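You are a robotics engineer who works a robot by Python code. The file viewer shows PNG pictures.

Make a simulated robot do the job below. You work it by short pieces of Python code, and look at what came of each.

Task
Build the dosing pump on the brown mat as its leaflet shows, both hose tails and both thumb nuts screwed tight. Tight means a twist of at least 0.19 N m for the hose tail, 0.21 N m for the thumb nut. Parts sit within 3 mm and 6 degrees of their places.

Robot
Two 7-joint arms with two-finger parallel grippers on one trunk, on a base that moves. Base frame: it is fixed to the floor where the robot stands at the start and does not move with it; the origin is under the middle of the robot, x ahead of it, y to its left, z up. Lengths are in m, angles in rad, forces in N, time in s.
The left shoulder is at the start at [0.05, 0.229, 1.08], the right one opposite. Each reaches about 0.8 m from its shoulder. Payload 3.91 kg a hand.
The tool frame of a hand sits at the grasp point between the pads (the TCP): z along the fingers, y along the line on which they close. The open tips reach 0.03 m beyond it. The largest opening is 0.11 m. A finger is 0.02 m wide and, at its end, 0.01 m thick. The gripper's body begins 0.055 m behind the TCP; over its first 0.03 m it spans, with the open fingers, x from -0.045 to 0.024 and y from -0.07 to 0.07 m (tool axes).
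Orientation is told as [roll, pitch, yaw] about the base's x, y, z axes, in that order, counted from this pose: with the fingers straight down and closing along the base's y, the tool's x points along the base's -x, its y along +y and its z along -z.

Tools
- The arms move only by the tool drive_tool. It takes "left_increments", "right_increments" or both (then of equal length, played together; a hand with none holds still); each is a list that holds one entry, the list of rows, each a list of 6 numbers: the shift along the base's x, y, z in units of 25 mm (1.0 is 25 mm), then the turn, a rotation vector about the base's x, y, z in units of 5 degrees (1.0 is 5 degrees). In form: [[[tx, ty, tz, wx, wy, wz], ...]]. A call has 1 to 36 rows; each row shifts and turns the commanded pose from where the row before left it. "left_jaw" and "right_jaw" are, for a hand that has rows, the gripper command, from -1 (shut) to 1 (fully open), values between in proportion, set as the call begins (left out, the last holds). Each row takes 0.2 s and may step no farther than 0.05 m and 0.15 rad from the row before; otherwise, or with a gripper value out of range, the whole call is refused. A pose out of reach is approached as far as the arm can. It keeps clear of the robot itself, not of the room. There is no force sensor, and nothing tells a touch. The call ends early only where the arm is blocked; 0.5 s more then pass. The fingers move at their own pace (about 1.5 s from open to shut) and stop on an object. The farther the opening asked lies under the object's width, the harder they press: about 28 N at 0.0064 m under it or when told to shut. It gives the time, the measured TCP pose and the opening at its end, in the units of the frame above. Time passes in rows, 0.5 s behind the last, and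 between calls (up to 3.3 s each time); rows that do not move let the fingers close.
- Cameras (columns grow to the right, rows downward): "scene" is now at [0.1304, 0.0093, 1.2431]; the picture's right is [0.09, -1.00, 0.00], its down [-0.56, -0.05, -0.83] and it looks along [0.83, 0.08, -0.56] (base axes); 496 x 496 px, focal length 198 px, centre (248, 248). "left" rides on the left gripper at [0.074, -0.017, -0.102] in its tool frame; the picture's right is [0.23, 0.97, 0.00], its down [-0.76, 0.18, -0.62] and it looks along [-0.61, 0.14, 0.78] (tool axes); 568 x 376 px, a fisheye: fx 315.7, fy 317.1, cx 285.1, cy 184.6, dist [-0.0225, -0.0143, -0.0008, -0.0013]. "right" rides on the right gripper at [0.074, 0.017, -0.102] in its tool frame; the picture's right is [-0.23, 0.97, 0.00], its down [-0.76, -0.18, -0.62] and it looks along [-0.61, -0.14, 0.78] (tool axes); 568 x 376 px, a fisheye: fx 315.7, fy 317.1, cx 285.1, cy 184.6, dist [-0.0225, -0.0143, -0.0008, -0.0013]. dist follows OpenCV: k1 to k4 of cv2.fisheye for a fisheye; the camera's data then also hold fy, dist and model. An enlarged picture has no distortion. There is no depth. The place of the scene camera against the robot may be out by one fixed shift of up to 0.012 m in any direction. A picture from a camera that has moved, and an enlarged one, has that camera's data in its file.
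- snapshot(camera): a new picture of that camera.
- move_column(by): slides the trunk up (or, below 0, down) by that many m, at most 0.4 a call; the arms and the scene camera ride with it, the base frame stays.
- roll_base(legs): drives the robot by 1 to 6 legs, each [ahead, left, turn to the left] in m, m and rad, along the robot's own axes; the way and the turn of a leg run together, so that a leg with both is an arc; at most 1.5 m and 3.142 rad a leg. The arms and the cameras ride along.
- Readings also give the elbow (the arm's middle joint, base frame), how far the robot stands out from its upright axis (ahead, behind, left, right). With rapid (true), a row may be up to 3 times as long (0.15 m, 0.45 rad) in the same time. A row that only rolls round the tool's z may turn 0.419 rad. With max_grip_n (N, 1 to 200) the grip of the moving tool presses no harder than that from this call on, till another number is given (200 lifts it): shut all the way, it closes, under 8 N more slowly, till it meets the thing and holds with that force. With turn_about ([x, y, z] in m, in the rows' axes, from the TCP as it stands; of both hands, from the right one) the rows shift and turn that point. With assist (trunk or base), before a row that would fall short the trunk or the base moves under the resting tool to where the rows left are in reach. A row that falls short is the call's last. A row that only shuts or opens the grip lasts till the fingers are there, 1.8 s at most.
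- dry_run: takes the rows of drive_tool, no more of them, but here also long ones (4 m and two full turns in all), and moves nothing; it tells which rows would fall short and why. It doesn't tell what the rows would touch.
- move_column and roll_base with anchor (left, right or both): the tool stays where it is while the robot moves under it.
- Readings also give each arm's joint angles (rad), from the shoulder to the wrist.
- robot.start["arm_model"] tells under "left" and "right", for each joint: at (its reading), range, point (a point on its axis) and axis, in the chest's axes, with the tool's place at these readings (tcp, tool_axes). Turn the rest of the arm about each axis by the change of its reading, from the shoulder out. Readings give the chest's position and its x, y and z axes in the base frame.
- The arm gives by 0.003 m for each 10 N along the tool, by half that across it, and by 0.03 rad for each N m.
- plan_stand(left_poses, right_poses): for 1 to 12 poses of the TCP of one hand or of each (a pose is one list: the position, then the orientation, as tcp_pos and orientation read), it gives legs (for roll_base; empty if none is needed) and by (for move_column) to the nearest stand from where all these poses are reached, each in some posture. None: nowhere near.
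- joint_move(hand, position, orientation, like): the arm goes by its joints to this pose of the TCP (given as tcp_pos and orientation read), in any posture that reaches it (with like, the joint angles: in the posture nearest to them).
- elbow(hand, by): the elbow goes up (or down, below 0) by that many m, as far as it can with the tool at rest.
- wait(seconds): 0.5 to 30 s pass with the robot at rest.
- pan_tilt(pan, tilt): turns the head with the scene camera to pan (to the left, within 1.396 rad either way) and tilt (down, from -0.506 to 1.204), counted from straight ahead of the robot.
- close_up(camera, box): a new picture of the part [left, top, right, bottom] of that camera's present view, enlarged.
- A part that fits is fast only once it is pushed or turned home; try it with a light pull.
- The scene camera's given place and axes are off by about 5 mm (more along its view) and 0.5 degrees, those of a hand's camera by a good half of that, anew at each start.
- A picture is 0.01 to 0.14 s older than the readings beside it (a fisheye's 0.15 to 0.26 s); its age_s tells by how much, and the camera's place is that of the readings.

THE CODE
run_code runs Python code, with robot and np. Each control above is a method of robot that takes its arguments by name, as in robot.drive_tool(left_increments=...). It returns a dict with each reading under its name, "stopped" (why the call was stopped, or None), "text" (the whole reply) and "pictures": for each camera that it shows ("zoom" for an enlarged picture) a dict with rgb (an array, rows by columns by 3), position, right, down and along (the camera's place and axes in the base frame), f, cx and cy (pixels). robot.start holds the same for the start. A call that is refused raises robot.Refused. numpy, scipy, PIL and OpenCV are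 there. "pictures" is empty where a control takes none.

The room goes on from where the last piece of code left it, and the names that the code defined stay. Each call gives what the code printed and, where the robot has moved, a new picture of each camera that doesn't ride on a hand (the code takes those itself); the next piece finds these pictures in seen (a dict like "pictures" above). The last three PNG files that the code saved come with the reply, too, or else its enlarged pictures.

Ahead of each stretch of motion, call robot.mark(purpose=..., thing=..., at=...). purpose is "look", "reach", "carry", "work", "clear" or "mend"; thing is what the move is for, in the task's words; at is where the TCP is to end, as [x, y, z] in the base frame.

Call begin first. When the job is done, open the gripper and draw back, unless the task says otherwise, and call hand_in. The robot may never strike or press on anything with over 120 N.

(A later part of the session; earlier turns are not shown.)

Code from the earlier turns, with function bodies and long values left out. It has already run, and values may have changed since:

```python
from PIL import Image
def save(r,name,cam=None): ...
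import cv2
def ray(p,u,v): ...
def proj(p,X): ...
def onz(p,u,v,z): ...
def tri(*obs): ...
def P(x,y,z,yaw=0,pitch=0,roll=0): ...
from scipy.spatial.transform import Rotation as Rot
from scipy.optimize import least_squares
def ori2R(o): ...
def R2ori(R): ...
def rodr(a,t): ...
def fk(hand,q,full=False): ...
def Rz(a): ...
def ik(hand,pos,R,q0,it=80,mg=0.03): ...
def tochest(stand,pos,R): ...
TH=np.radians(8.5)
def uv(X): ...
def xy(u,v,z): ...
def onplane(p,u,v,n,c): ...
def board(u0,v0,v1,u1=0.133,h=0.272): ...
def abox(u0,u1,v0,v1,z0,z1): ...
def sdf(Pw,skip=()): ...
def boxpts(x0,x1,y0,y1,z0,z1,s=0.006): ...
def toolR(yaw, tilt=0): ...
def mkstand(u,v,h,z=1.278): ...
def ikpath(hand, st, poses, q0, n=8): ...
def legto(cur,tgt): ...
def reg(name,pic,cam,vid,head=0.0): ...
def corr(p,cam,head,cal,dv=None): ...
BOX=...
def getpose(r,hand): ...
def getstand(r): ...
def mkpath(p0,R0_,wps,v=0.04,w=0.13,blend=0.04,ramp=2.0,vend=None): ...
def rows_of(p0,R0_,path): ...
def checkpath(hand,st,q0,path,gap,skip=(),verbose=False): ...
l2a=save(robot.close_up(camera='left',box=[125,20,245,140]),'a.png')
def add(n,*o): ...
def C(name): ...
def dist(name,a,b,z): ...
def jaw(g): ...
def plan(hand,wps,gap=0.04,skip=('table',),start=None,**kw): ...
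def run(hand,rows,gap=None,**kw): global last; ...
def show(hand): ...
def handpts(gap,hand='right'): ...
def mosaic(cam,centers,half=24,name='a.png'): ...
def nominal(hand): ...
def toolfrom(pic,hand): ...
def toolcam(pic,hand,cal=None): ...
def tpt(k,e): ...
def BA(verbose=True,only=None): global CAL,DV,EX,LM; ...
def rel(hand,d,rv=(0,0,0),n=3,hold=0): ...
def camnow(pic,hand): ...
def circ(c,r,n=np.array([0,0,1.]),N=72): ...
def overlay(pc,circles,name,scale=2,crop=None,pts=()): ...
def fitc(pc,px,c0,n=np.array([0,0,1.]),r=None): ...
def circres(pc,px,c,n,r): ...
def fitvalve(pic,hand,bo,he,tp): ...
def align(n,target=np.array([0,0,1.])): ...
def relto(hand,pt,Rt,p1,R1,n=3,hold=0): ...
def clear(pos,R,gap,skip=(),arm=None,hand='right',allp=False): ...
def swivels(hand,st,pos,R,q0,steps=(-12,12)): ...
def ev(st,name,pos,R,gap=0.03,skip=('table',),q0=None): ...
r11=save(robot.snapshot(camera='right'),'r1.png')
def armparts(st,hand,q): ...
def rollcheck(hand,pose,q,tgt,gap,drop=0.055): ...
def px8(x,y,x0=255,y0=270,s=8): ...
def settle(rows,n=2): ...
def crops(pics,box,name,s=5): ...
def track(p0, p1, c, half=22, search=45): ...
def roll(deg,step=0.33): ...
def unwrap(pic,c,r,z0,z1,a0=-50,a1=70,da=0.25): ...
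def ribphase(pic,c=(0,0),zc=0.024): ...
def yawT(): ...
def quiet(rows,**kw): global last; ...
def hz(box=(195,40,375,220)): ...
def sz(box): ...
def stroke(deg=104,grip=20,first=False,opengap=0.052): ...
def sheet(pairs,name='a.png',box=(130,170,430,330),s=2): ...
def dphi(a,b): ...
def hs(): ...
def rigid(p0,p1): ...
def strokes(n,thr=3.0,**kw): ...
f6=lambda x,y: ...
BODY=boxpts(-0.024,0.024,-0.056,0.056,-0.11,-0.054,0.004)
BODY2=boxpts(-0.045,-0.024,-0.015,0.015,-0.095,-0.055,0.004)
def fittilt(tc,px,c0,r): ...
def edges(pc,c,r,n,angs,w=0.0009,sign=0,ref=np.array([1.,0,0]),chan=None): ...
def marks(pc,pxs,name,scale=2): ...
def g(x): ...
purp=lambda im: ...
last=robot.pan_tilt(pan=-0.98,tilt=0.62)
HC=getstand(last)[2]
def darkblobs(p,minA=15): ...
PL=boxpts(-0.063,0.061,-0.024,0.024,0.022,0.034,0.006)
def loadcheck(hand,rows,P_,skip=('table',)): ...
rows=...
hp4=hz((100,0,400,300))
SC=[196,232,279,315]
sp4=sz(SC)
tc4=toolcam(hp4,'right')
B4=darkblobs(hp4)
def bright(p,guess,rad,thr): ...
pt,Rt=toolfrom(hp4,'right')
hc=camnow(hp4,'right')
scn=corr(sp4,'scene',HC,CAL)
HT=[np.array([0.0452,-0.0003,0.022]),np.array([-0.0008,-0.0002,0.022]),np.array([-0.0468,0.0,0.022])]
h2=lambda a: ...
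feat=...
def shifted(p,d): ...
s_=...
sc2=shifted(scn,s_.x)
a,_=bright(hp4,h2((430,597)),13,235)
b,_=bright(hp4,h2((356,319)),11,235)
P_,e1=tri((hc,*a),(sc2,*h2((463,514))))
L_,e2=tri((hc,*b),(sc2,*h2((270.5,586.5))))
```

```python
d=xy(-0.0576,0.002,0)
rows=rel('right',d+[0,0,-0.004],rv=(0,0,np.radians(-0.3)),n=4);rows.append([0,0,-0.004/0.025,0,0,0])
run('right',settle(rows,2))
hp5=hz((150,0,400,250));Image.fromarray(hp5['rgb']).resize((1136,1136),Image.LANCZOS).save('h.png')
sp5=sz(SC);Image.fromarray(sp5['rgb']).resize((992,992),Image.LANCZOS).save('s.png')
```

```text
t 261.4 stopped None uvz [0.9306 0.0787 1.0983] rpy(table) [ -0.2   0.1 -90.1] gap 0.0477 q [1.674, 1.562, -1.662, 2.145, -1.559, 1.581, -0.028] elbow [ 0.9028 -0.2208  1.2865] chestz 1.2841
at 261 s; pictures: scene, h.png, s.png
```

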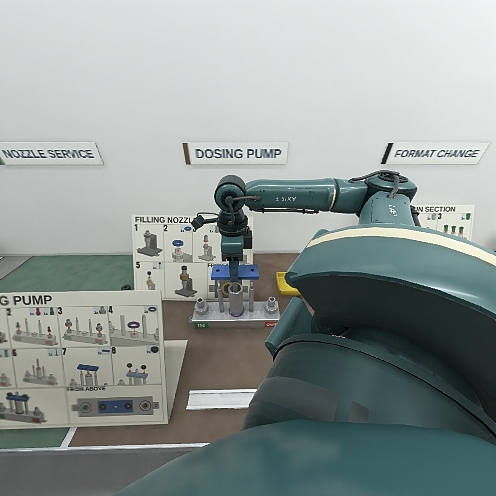

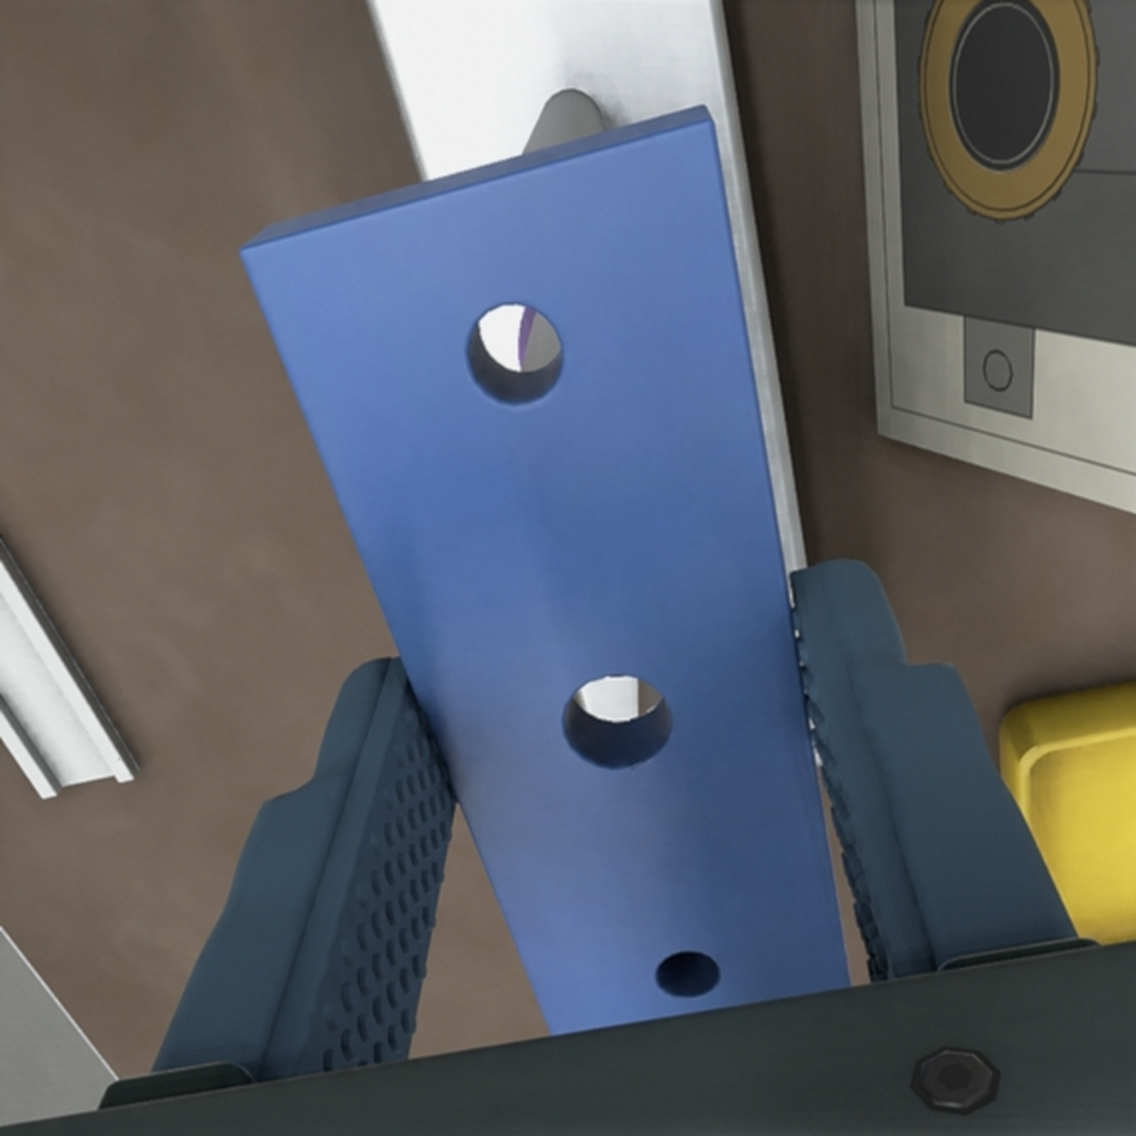

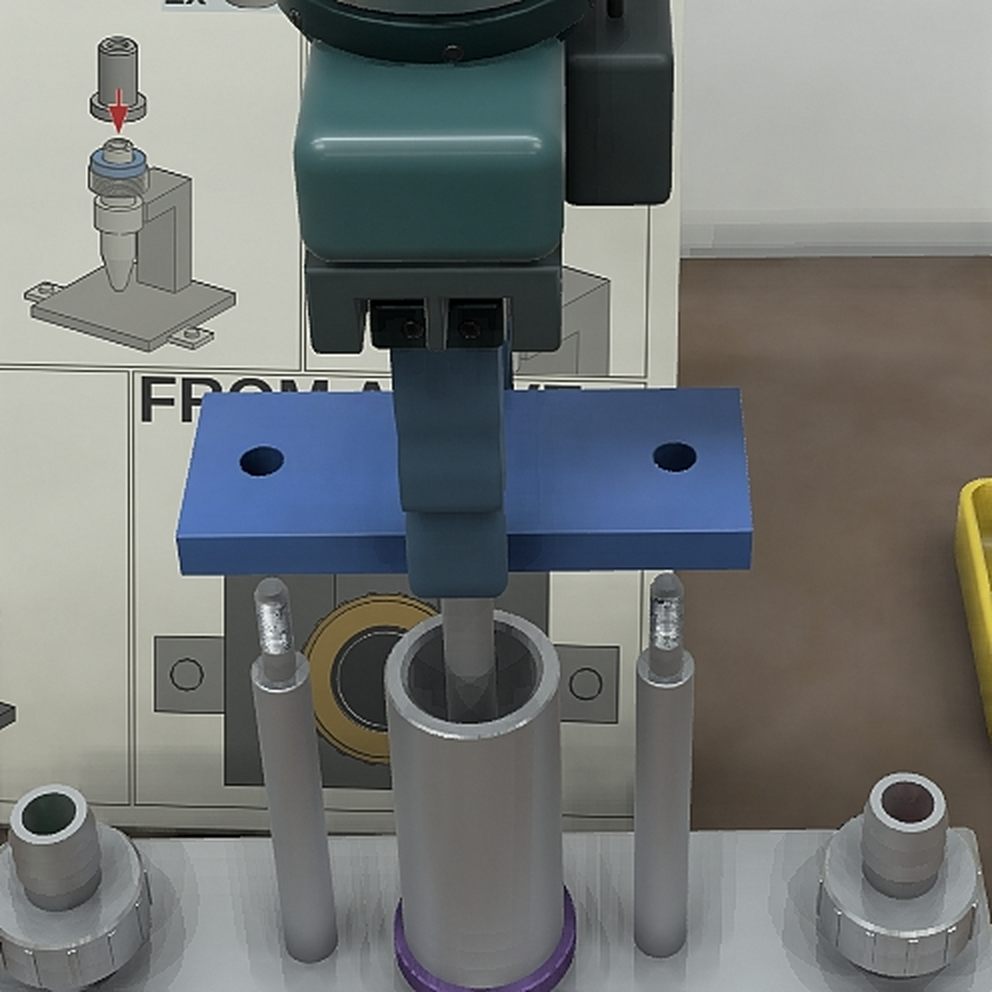

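```python
sc3=shifted(corr(sp5,'scene',HC,CAL),s_.x)
print('rods',uv(onz(sc3,*h2((270.5,586.5)),1.0379)),uv(onz(sc3,*h2((666.7,581.5)),1.0379)))
for z_ in (1.0762,1.0768):
    a_,b_=onz(sc3,*h2((261.5,461)),z_),onz(sc3,*h2((674.5,457)),z_);print(z_,uv(a_),uv(b_),np.linalg.norm(a_-b_).round(4))
pt5,Rt5=toolfrom(hp5,'right');print([uv(pt5+Rt5@X) for X in HT])
# rod L's foot as both hand pictures show it
for pic,scl in((hp4,1),(hp5,1)):
    hc_=camnow(pic,'right');e=edges(hc_,xy(0.931,0.1258,0.908),0.007,np.array([0,0,1.]),np.arange(30,150,10),w=0.003,sign=1);c_=fitc(hc_,e,xy(0.931,0.1258,0.908),r=0.007);print(uv(c_[0]),c_[1:],len(e))
```

```text
rods [0.9309 0.1259 1.0379] [0.9313 0.0335 1.0379]
1.0762 [0.9319 0.1248 1.0762] [0.9321 0.0323 1.0762] 0.0925
1.0768 [0.9312 0.1247 1.0768] [0.9314 0.0323 1.0768] 0.0924
[array([0.9319, 0.1252, 1.0769]), array([0.9318, 0.0792, 1.077 ]), array([0.9319, 0.0332, 1.077 ])]
[0.9308 0.1263 0.908 ] (0.007, 0.0005988785688090031) 12
[0.9317 0.1263 0.908 ] (0.007, 0.00013973676851089176) 12
at 261 s; pictures: none, as the robot has not moved
```

```python
d=xy(-0.0004,0.0014,0)
rows=[[*(d/0.025+[0,0,-0.002/0.025]),0,0,0]]+[[0,0,-k/0.025,0,0,0] for k in (0.003,0.004,0.005,0.005,0.004)]
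run('right',settle([[float(x) for x in r_] for r_ in rows],2))
hp6=hz((150,0,400,250));Image.fromarray(hp6['rgb']).resize((1136,1136),Image.LANCZOS).save('h.png')
sp6=sz(SC);Image.fromarray(sp6['rgb']).resize((992,992),Image.LANCZOS).save('s.png')
```

```text
t 263.2 stopped None uvz [0.9296 0.0803 1.074 ] rpy(table) [ -0.2   0.1 -90.1] gap 0.0477 q [1.621, 1.557, -1.693, 2.145, -1.606, 1.511, -0.021] elbow [ 0.9046 -0.2194  1.2838] chestz 1.2841
at 263 s; pictures: scene, h.png, s.png
```

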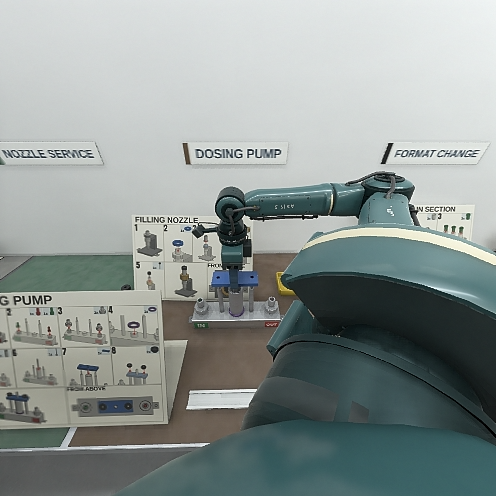

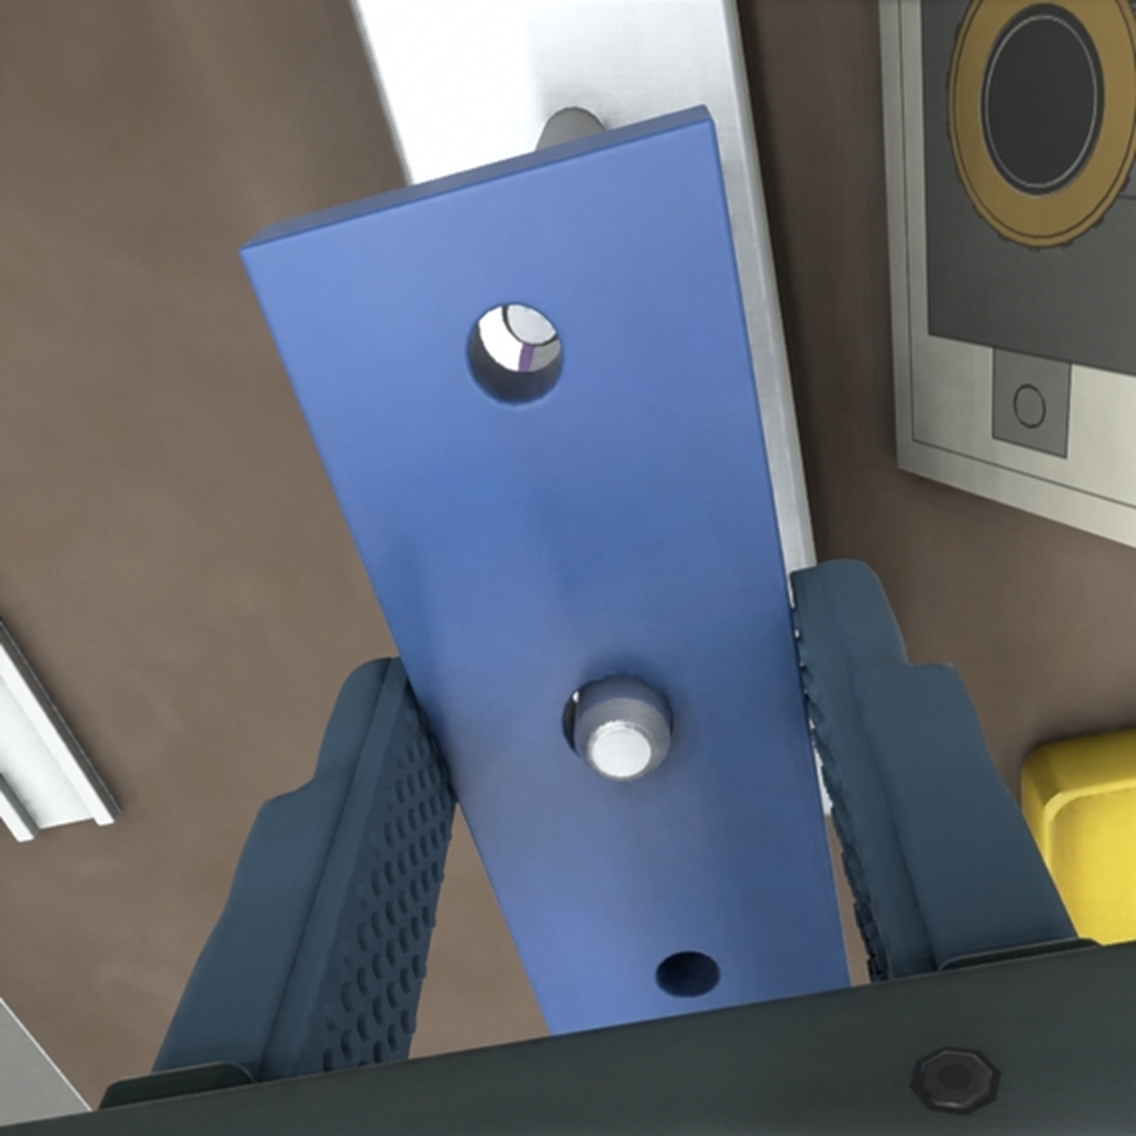

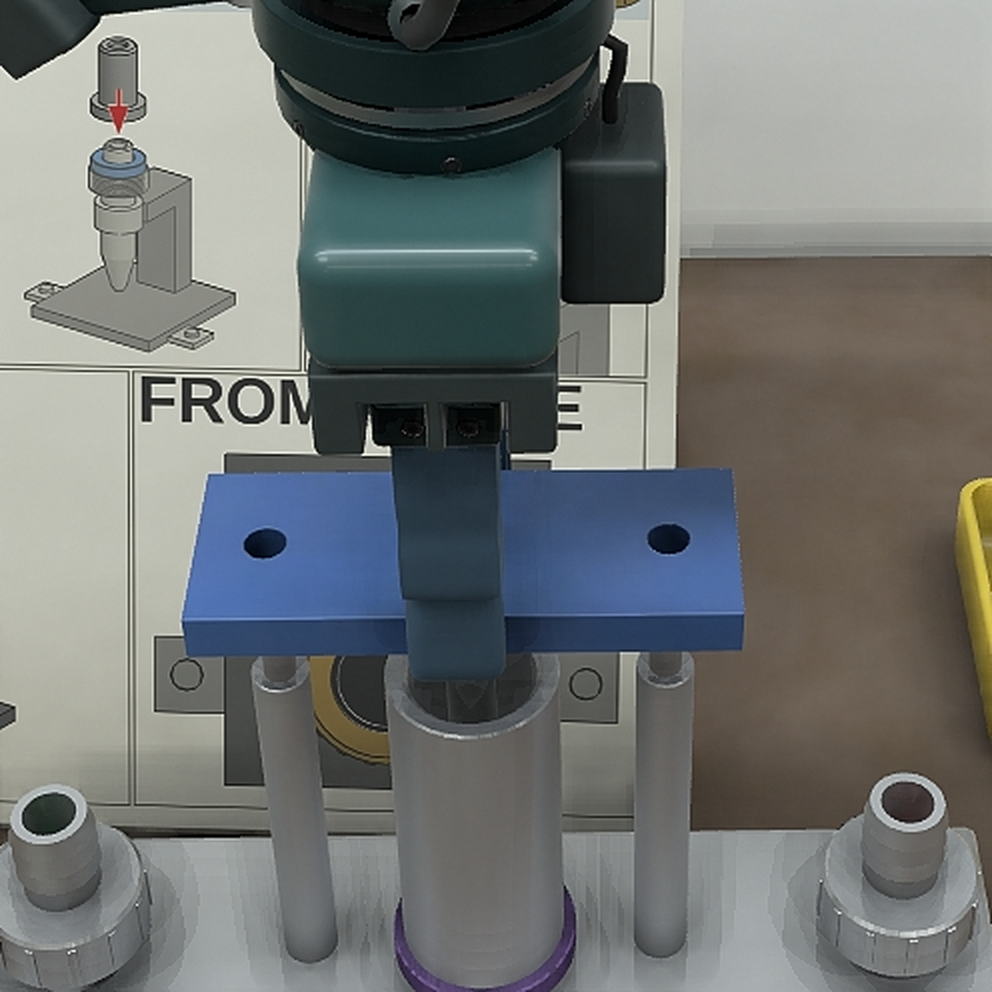

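```python
tc6=toolcam(hp6,'right')
print('piston tip',onz(tc6,*h2((619,749)),0.0155).round(4))
for z_ in (0.037,0.038,0.039):
    c_=fitc(tc6,[h2(p_) for p_ in [(508,310),(510,322),(517,334),(530,342),(545,342),(554,336)]],np.array([0.045,0,z_]));print(z_,c_)
```

```text
piston tip [-0.0009  0.0001  0.0155]
0.037 (array([0.0451, 0.0011, 0.037 ]), np.float64(0.003139478555294588), 3.8063907356384544e-05)
0.038 (array([0.0448, 0.001 , 0.038 ]), np.float64(0.0031615170602846054), 3.832634934989492e-05)
0.039 (array([0.0446, 0.0009, 0.039 ]), np.float64(0.003183572860178768), 3.859541579536753e-05)
at 263 s; pictures: none, as the robot has not moved
```

```python
d=xy(0.0008,-0.0002,0)
rows=[[*(d/0.025+[0,0,-0.001/0.025]),0,0,-0.4/5]]+[[0,0,-k/0.025,0,0,0] for k in (0.003,0.004,0.005,0.006,0.006,0.004,0.003)]
run('right',settle([[float(x) for x in r_] for r_ in rows],2))
hp7=hz((150,0,400,250));Image.fromarray(hp7['rgb']).resize((1136,1136),Image.LANCZOS).save('h.png')
sp7=sz(SC);Image.fromarray(sp7['rgb']).resize((992,992),Image.LANCZOS).save('s.png')
```

```text
t 265.3 stopped None uvz [0.9301 0.0802 1.0435] rpy(table) [  0.    0.1 -90.5] gap 0.0477 q [1.553, 1.545, -1.735, 2.131, -1.669, 1.419, -0.01] elbow [ 0.9046 -0.2165  1.2799] chestz 1.2841
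at 265 s; pictures: scene, h.png, s.png
```

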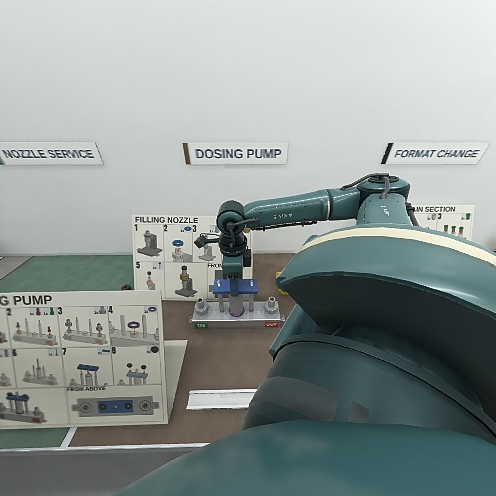

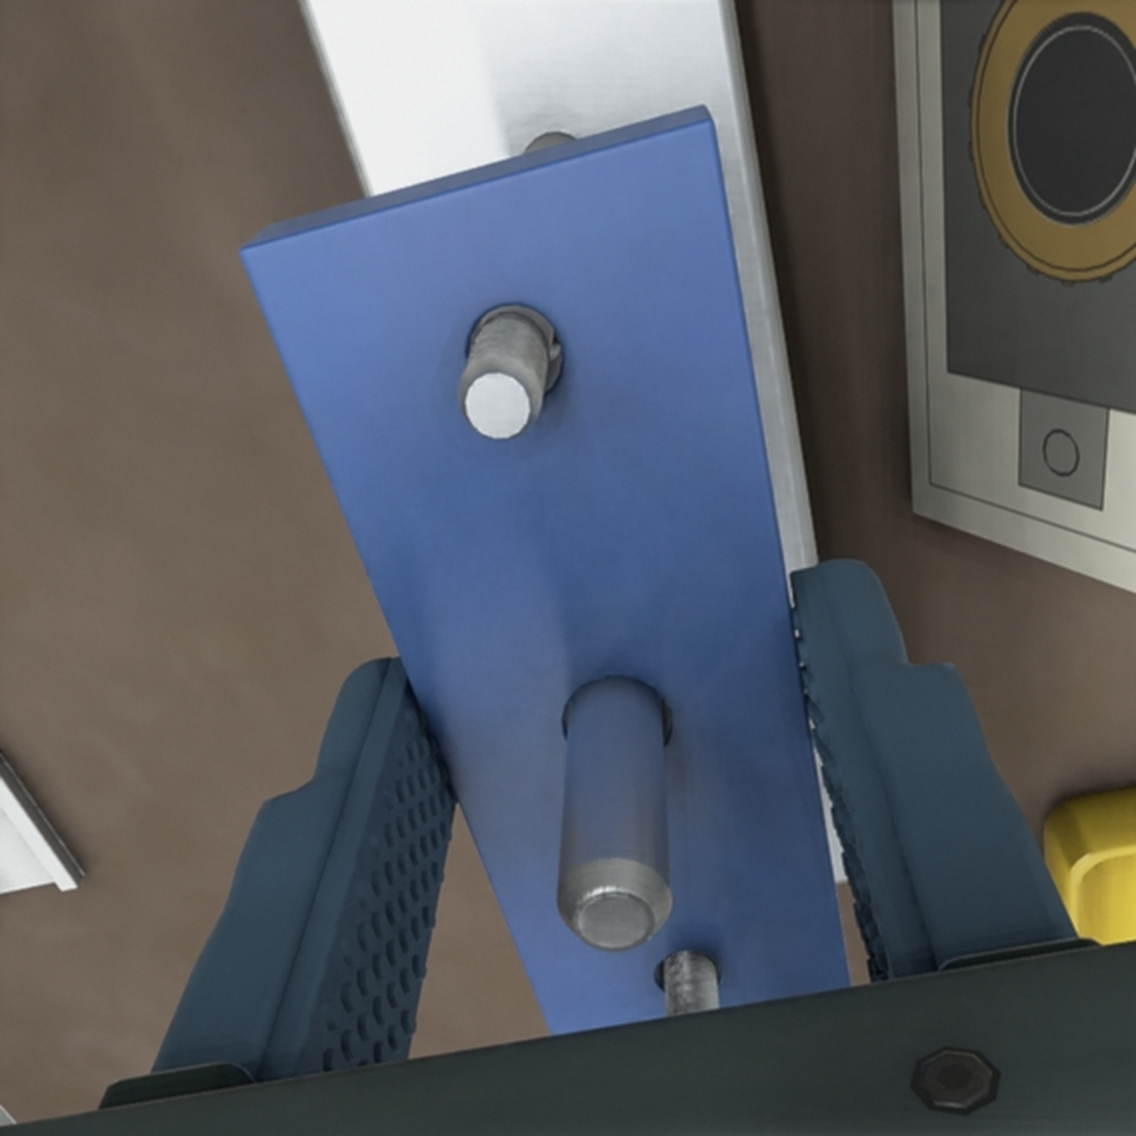

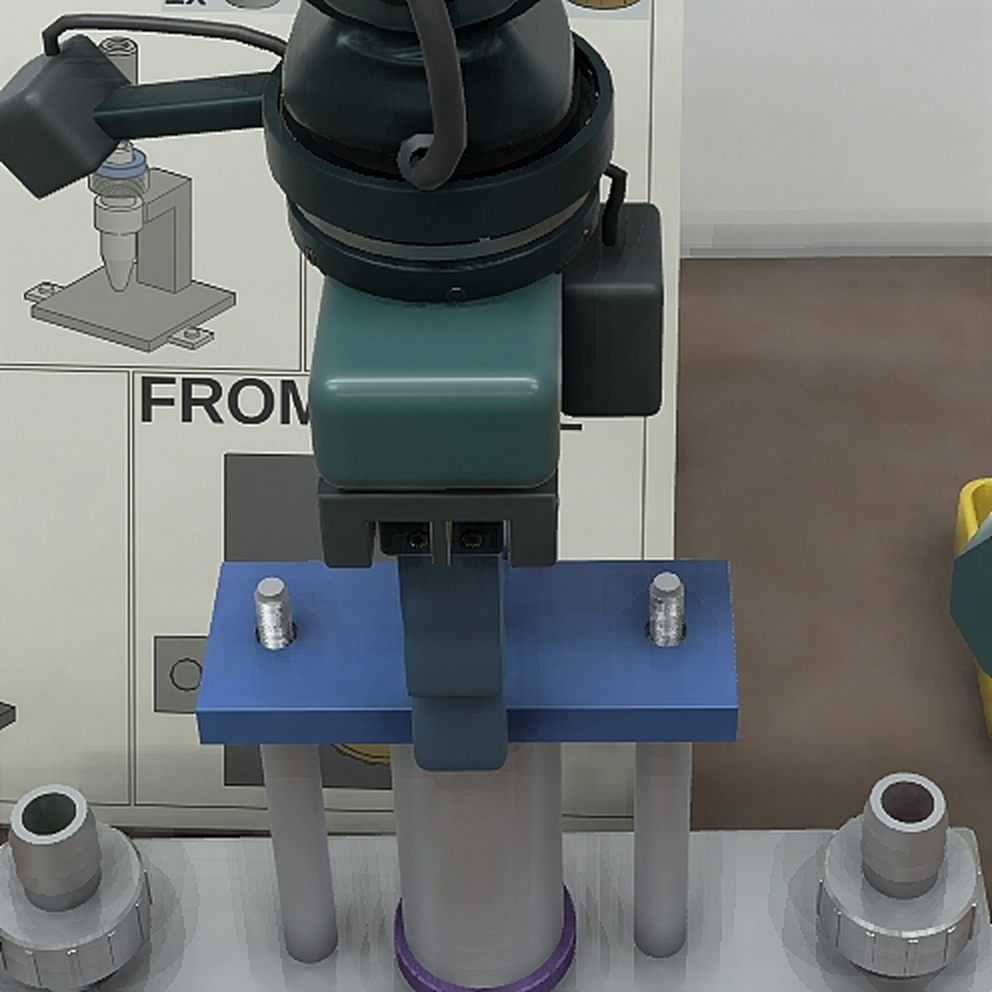

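```python
robot.mark(purpose='work',thing='blue plate',at=[float(x) for x in xy(0.931,0.080,1.041)])
run('right',rel('right',[0,0,-0.003],n=2,hold=2))
sp8=sz(SC);hp8=hz((150,0,400,250))
def shiftpx(p,q,box):
    f=lambda z:cv2.cvtColor(z['rgb'],cv2.COLOR_RGB2GRAY).astype(np.float32)
    A,B_=f(p),f(q);x0,y0,x1,y1=[int(v/2) for v in box];m=12
    R_=cv2.matchTemplate(B_[y0-m:y1+m,x0-m:x1+m],A[y0:y1,x0:x1],cv2.TM_CCOEFF_NORMED);j,i=np.unravel_index(R_.argmax(),R_.shape)
    sub=lambda a,b,c:0.5*(a-c)/(a-2*b+c)
    return np.round([i-m+sub(*R_[j,i-1:i+2]),j-m+sub(*R_[j-1:j+2,i])],2),round(float(R_.max()),3)
print('plate L',shiftpx(sp7,sp8,(186,690,250,760)),'plate R',shiftpx(sp7,sp8,(700,690,760,760)),'hand',shiftpx(sp7,sp8,(330,470,550,550)),'tail',shiftpx(sp7,sp8,(860,770,950,850)))
Image.fromarray(sp8['rgb']).resize((992,992),Image.LANCZOS).save('s.png')
```

```text
t 266.2 stopped None uvz [0.93   0.0802 1.0435] rpy(table) [  0.1   0.1 -90.5] gap 0.0477 q [1.552, 1.545, -1.733, 2.129, -1.669, 1.417, -0.012] elbow [ 0.9046 -0.2165  1.2799] chestz 1.2837
plate L (array([-0.1 ,  0.02]), 0.991) plate R (array([-0.7 , -0.05]), 0.981) hand (array([-0.43,  0.05]), 0.881) tail (array([-0.47, -0.11]), 0.933)
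at 266 s; pictures: scene, s.png
```

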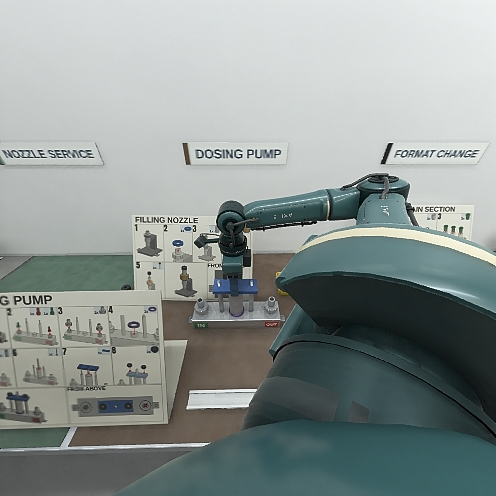

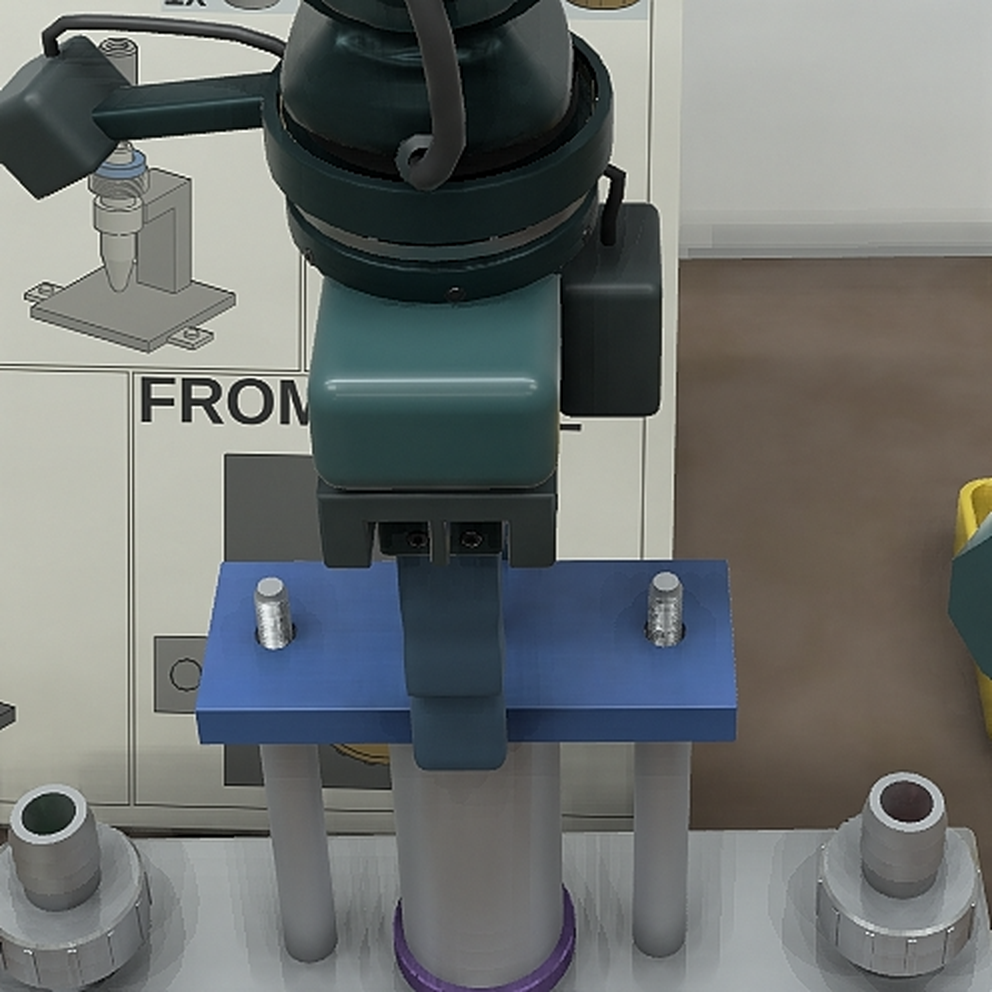

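```python
n2=sz((95,205,178,300));Image.fromarray(n2['rgb']).resize((n2['rgb'].shape[1]*2,n2['rgb'].shape[0]*2),Image.LANCZOS).save('s.png')
pc=corr(n2,'scene',HC,CAL);print(n2['rgb'].shape)
c_,A_,h_=BOX['nozleaf']
for sx in(-1,1):
    X=c_+A_[0]*h_[0]*sx+A_[1]*h_[1];print(X.round(3),proj(pc,xy(*X))*2)
print(proj(pc,xy(1.06,0.5,0.88))*2)
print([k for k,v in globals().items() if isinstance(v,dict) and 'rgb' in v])
print(BODY.min(0),BODY.max(0),BODY2.min(0),BODY2.max(0))
```

```text
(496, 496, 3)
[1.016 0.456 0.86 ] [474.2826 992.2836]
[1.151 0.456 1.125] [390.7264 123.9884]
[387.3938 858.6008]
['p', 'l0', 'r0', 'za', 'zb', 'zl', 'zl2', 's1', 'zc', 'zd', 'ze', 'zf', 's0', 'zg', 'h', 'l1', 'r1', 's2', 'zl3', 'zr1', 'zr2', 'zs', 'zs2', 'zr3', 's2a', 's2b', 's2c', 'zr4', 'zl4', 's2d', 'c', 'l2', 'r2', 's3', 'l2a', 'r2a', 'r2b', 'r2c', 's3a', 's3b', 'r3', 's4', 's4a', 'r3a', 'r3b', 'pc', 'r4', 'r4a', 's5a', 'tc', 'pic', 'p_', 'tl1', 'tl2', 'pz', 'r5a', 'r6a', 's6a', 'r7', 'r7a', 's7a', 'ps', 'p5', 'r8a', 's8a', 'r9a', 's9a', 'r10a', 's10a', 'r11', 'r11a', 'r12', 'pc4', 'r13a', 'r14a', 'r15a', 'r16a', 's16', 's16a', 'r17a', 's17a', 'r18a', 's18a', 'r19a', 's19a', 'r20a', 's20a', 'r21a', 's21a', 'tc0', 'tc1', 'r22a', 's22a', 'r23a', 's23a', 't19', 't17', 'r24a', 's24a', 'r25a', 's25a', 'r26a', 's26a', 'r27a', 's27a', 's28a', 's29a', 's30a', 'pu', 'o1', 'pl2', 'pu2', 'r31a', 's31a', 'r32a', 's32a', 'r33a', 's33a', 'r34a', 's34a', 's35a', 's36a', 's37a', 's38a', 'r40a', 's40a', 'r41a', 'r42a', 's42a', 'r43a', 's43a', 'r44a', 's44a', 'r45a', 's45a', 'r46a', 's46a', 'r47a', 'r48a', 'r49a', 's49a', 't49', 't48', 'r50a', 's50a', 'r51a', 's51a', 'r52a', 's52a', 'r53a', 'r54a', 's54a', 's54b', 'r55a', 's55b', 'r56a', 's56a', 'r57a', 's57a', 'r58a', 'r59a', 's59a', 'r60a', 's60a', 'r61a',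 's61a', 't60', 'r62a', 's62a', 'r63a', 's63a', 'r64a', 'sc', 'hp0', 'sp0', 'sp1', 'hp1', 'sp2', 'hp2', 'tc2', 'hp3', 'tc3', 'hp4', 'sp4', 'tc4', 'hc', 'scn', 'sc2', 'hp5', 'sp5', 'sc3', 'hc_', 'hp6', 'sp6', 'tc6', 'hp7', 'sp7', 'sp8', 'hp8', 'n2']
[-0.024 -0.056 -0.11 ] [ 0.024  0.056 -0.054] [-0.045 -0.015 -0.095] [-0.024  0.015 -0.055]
at 266 s; pictures: s.png
```

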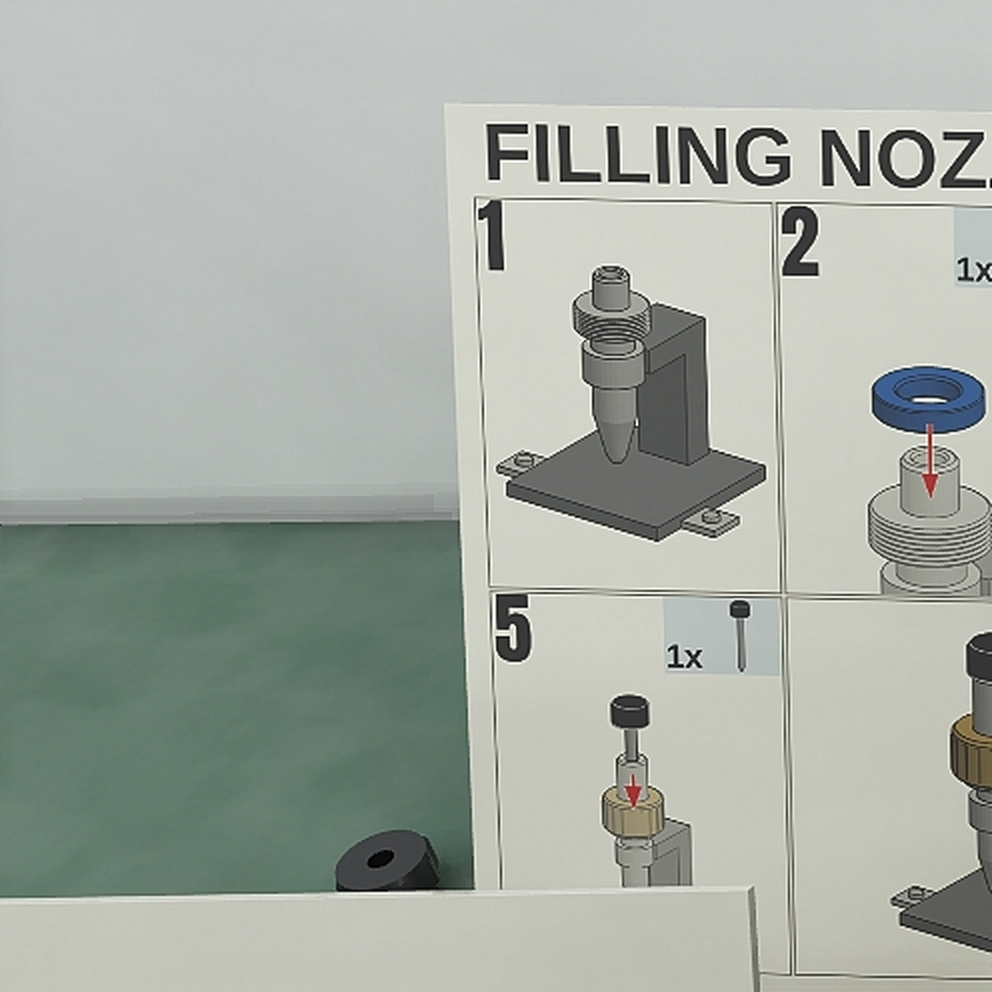

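```python
X=xy(1.06,0.5,0.88)
for k in ['l0','s0','s1','zl','zl2','zl3','l1','s2','s2a','s2b','s2c','s2d','zl4','l2','s3','l2a','s3a','s3b','s4','s4a','s5a','s6a','s16','tl1','tl2','r2','r3','r4','r7','r11','r12','zs','zs2','zc','zd','ze','zf','zg','za','zb']:
    p_=globals()[k];d=X-p_['position']
    if d@p_['along']>0:
        a=proj(p_,X);H_,W_=p_['rgb'].shape[:2]
        if 0<a[0]<W_ and 0<a[1]<H_: print(k,uv(p_['position']).round(2),a.round(0),round(p_['f']))
```

```text
l0 [0.47 0.17 1.16] [414. 323.] 316
s0 [ 0.13 -0.01  1.24] [131. 206.] 198
s1 [0.11 0.   1.41] [159. 152.] 198
zl3 [0.72 0.38 1.36] [330. 509.] 1373
l1 [0.72 0.38 1.36] [257. 171.] 316
s2 [0.49 0.05 1.44] [148. 267.] 198
l2 [0.74 0.47 1.36] [179. 130.] 316
s3 [0.58 0.1  1.44] [187. 272.] 198
l2a [0.74 0.47 1.36] [315. 524.] 1118
s3b [0.58 0.1  1.44] [429. 100.] 1184
s4 [0.58 0.1  1.44] [187. 272.] 198
s16 [0.51 0.13 1.43] [141. 281.] 198
tl1 [0.74 0.47 1.36] [407. 400.] 1723
r2 [0.74 0.07 1.46] [419. 171.] 316
r7 [0.89 0.17 1.12] [418. 344.] 316
r11 [0.81 0.52 1.29] [312. 140.] 316
zs [0.49 0.05 1.44] [384. 127.] 531
ze [0.11 0.   1.41] [245. 263.] 446
at 266 s; pictures: none, as the robot has not moved
```

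```python
def drawbox(im,pc,key,scale=1,col=(255,0,0)):
    c_,A_,h_=BOX[key]
    cs=[c_+A_[0]*h_[0]*a+A_[1]*h_[1]*b for a,b in((-1,-1),(-1,1),(1,1),(1,-1),(-1,-1))]
    for a,b in zip(cs[:-1],cs[1:]):
        for t in np.linspace(0,1,30):
            X=xy(*(a+(b-a)*t))
            if (X-pc['position'])@pc['along']>0.02:
                p_=(proj(pc,X)+.5)*scale-.5;cv2.circle(im,(int(round(p_[0])),int(round(p_[1]))),1,col,-1)
for nm,k,cam in (('a.png','r11','right'),('b.png','l2a','left'),('c.png','l2','left')):
    p_=globals()[k];pc=corr(p_,cam,0,CAL);im=cv2.resize(p_['rgb'],None,fx=2,fy=2,interpolation=cv2.INTER_CUBIC)
    drawbox(im,pc,'nozleaf',2);drawbox(im,pc,'nozleafbase',2,(0,0,255));drawbox(im,pc,'pumpleaf',2,(255,128,0))
    a=(proj(pc,X)+.5)*2-.5;cv2.drawMarker(im,(int(a[0]),int(a[1])),(255,0,0),cv2.MARKER_CROSS,10,1)
    Image.fromarray(im).save(nm)
```

```text
at 266 s; pictures: a.png, b.png, c.png
```

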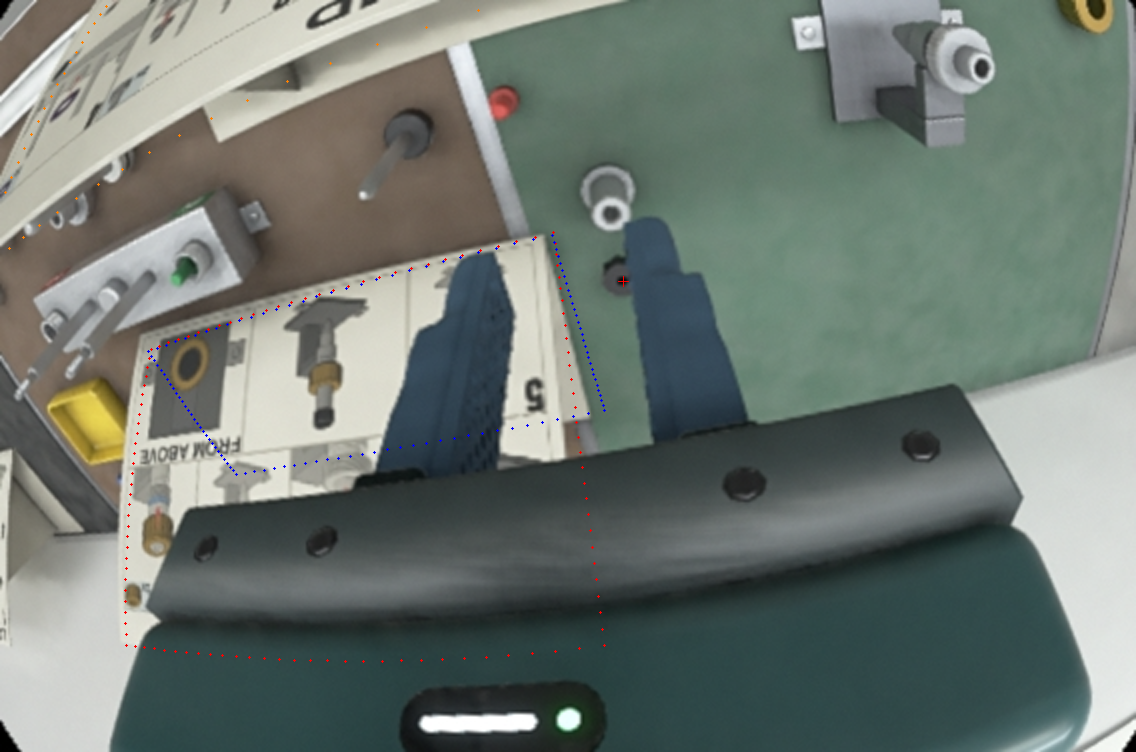

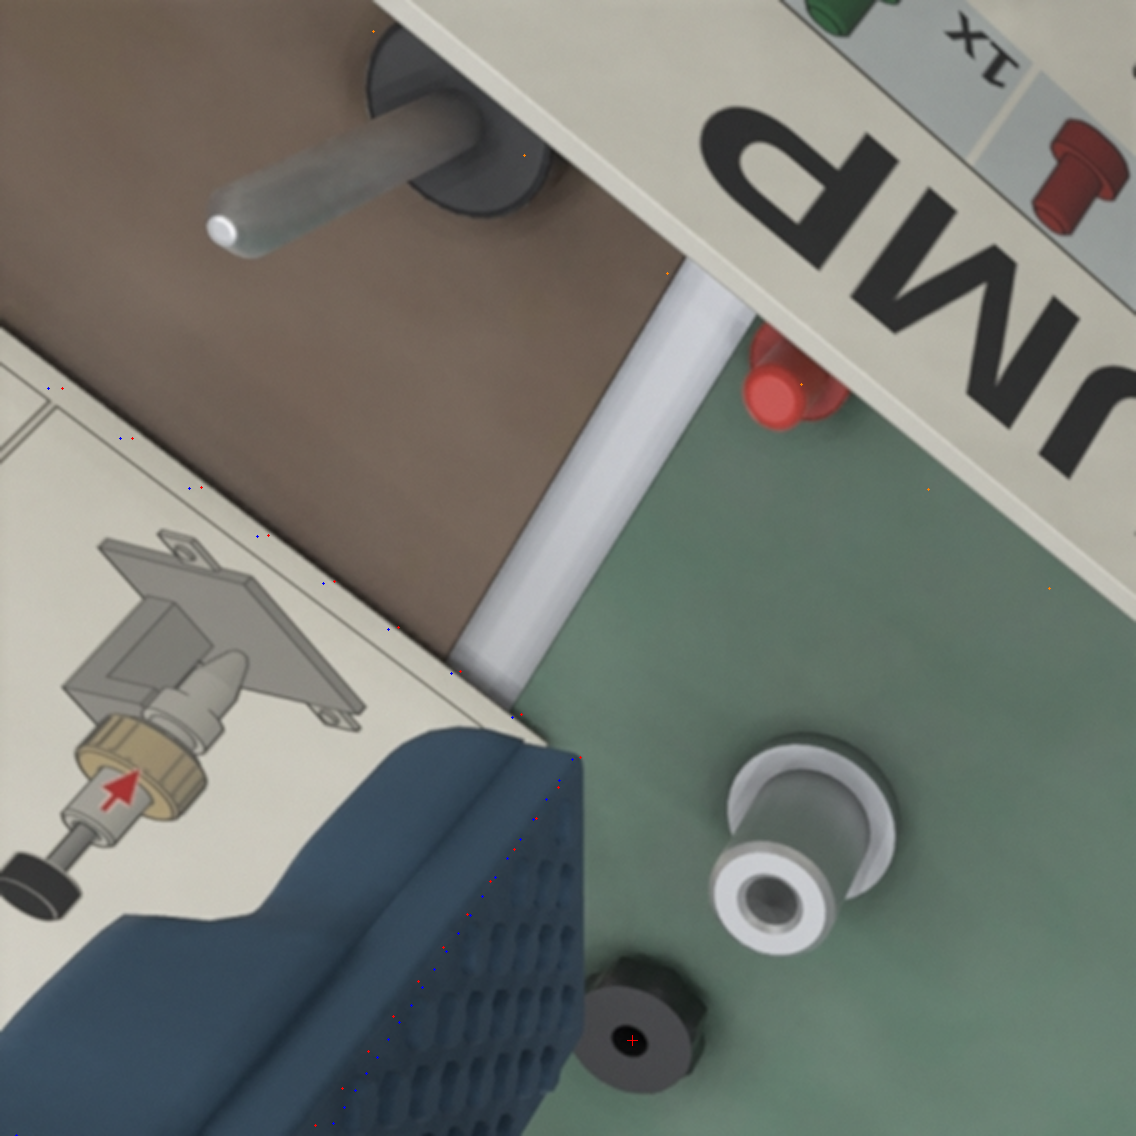

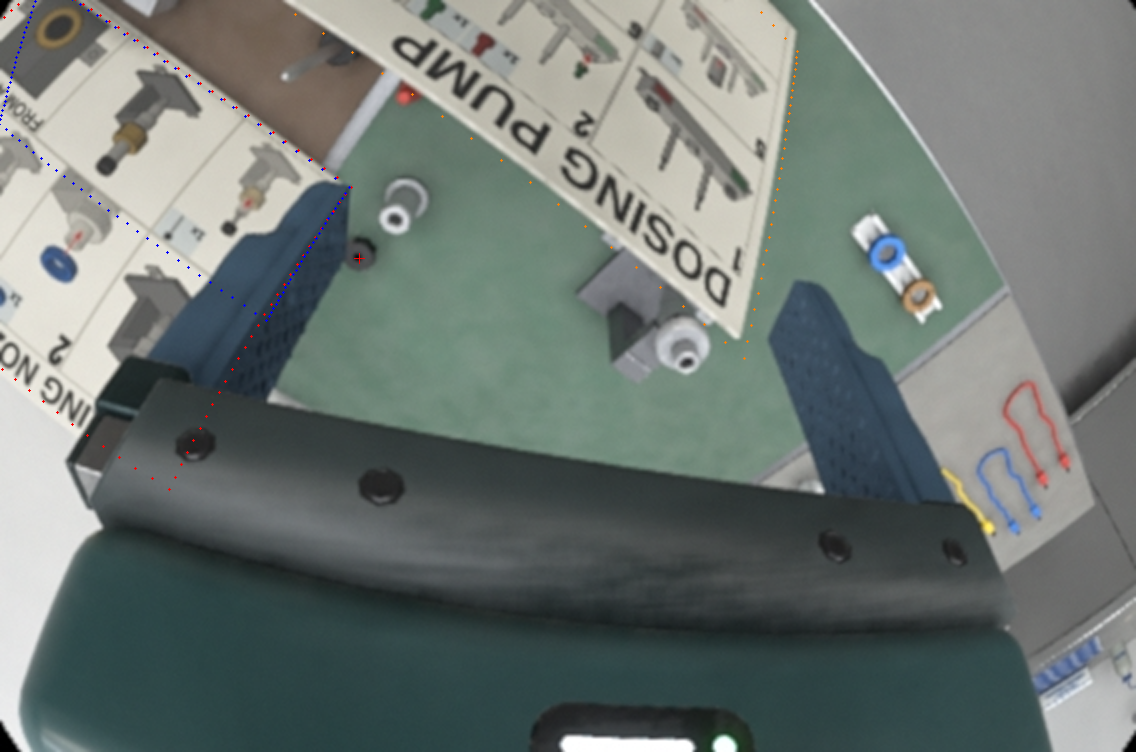

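```python
pa=corr(r11,'right',0,CAL);pb=corr(n2,'scene',HC,CAL)
def planeof(pc,a,b):
    o,d1=ray(pc,*a);_,d2=ray(pc,*b);n=np.cross(d1,d2);n/=np.linalg.norm(n);return n,o@n
nA,dA=planeof(pa,h2((546,238)),h2((569,462)))
for px in [(443,103),(458,500),(475,888)]:
    print(uv(onplane(pb,*h2(px),nA,dA)))
print('foot',uv(onz(pa,*h2((546,234)),0.863)),uv(onz(pa,*h2((590,416)),0.865)))
print('nut2',uv(onz(pb,*h2((380,858)),0.8795)),uv(onz(corr(l2a,'left',0,CAL),*h2((629,1040)),0.8795)))
print('nozzle stand',uv(onz(pa,*h2((833,121)),0.868)),uv(onz(pa,*h2((795,30)),0.863)))
```

```text
[1.1635 0.4447 1.1265]
[1.0969 0.4476 1.0128]
[1.0303 0.4503 0.8969]
foot [1.0143 0.4507 0.863 ] [1.2018 0.4412 0.865 ]
nut2 [1.061  0.5035 0.8795] [1.0607 0.4993 0.8795]
nozzle stand [0.9659 0.6794 0.868 ] [0.895  0.6601 0.863 ]
at 266 s; pictures: none, as the robot has not moved
```

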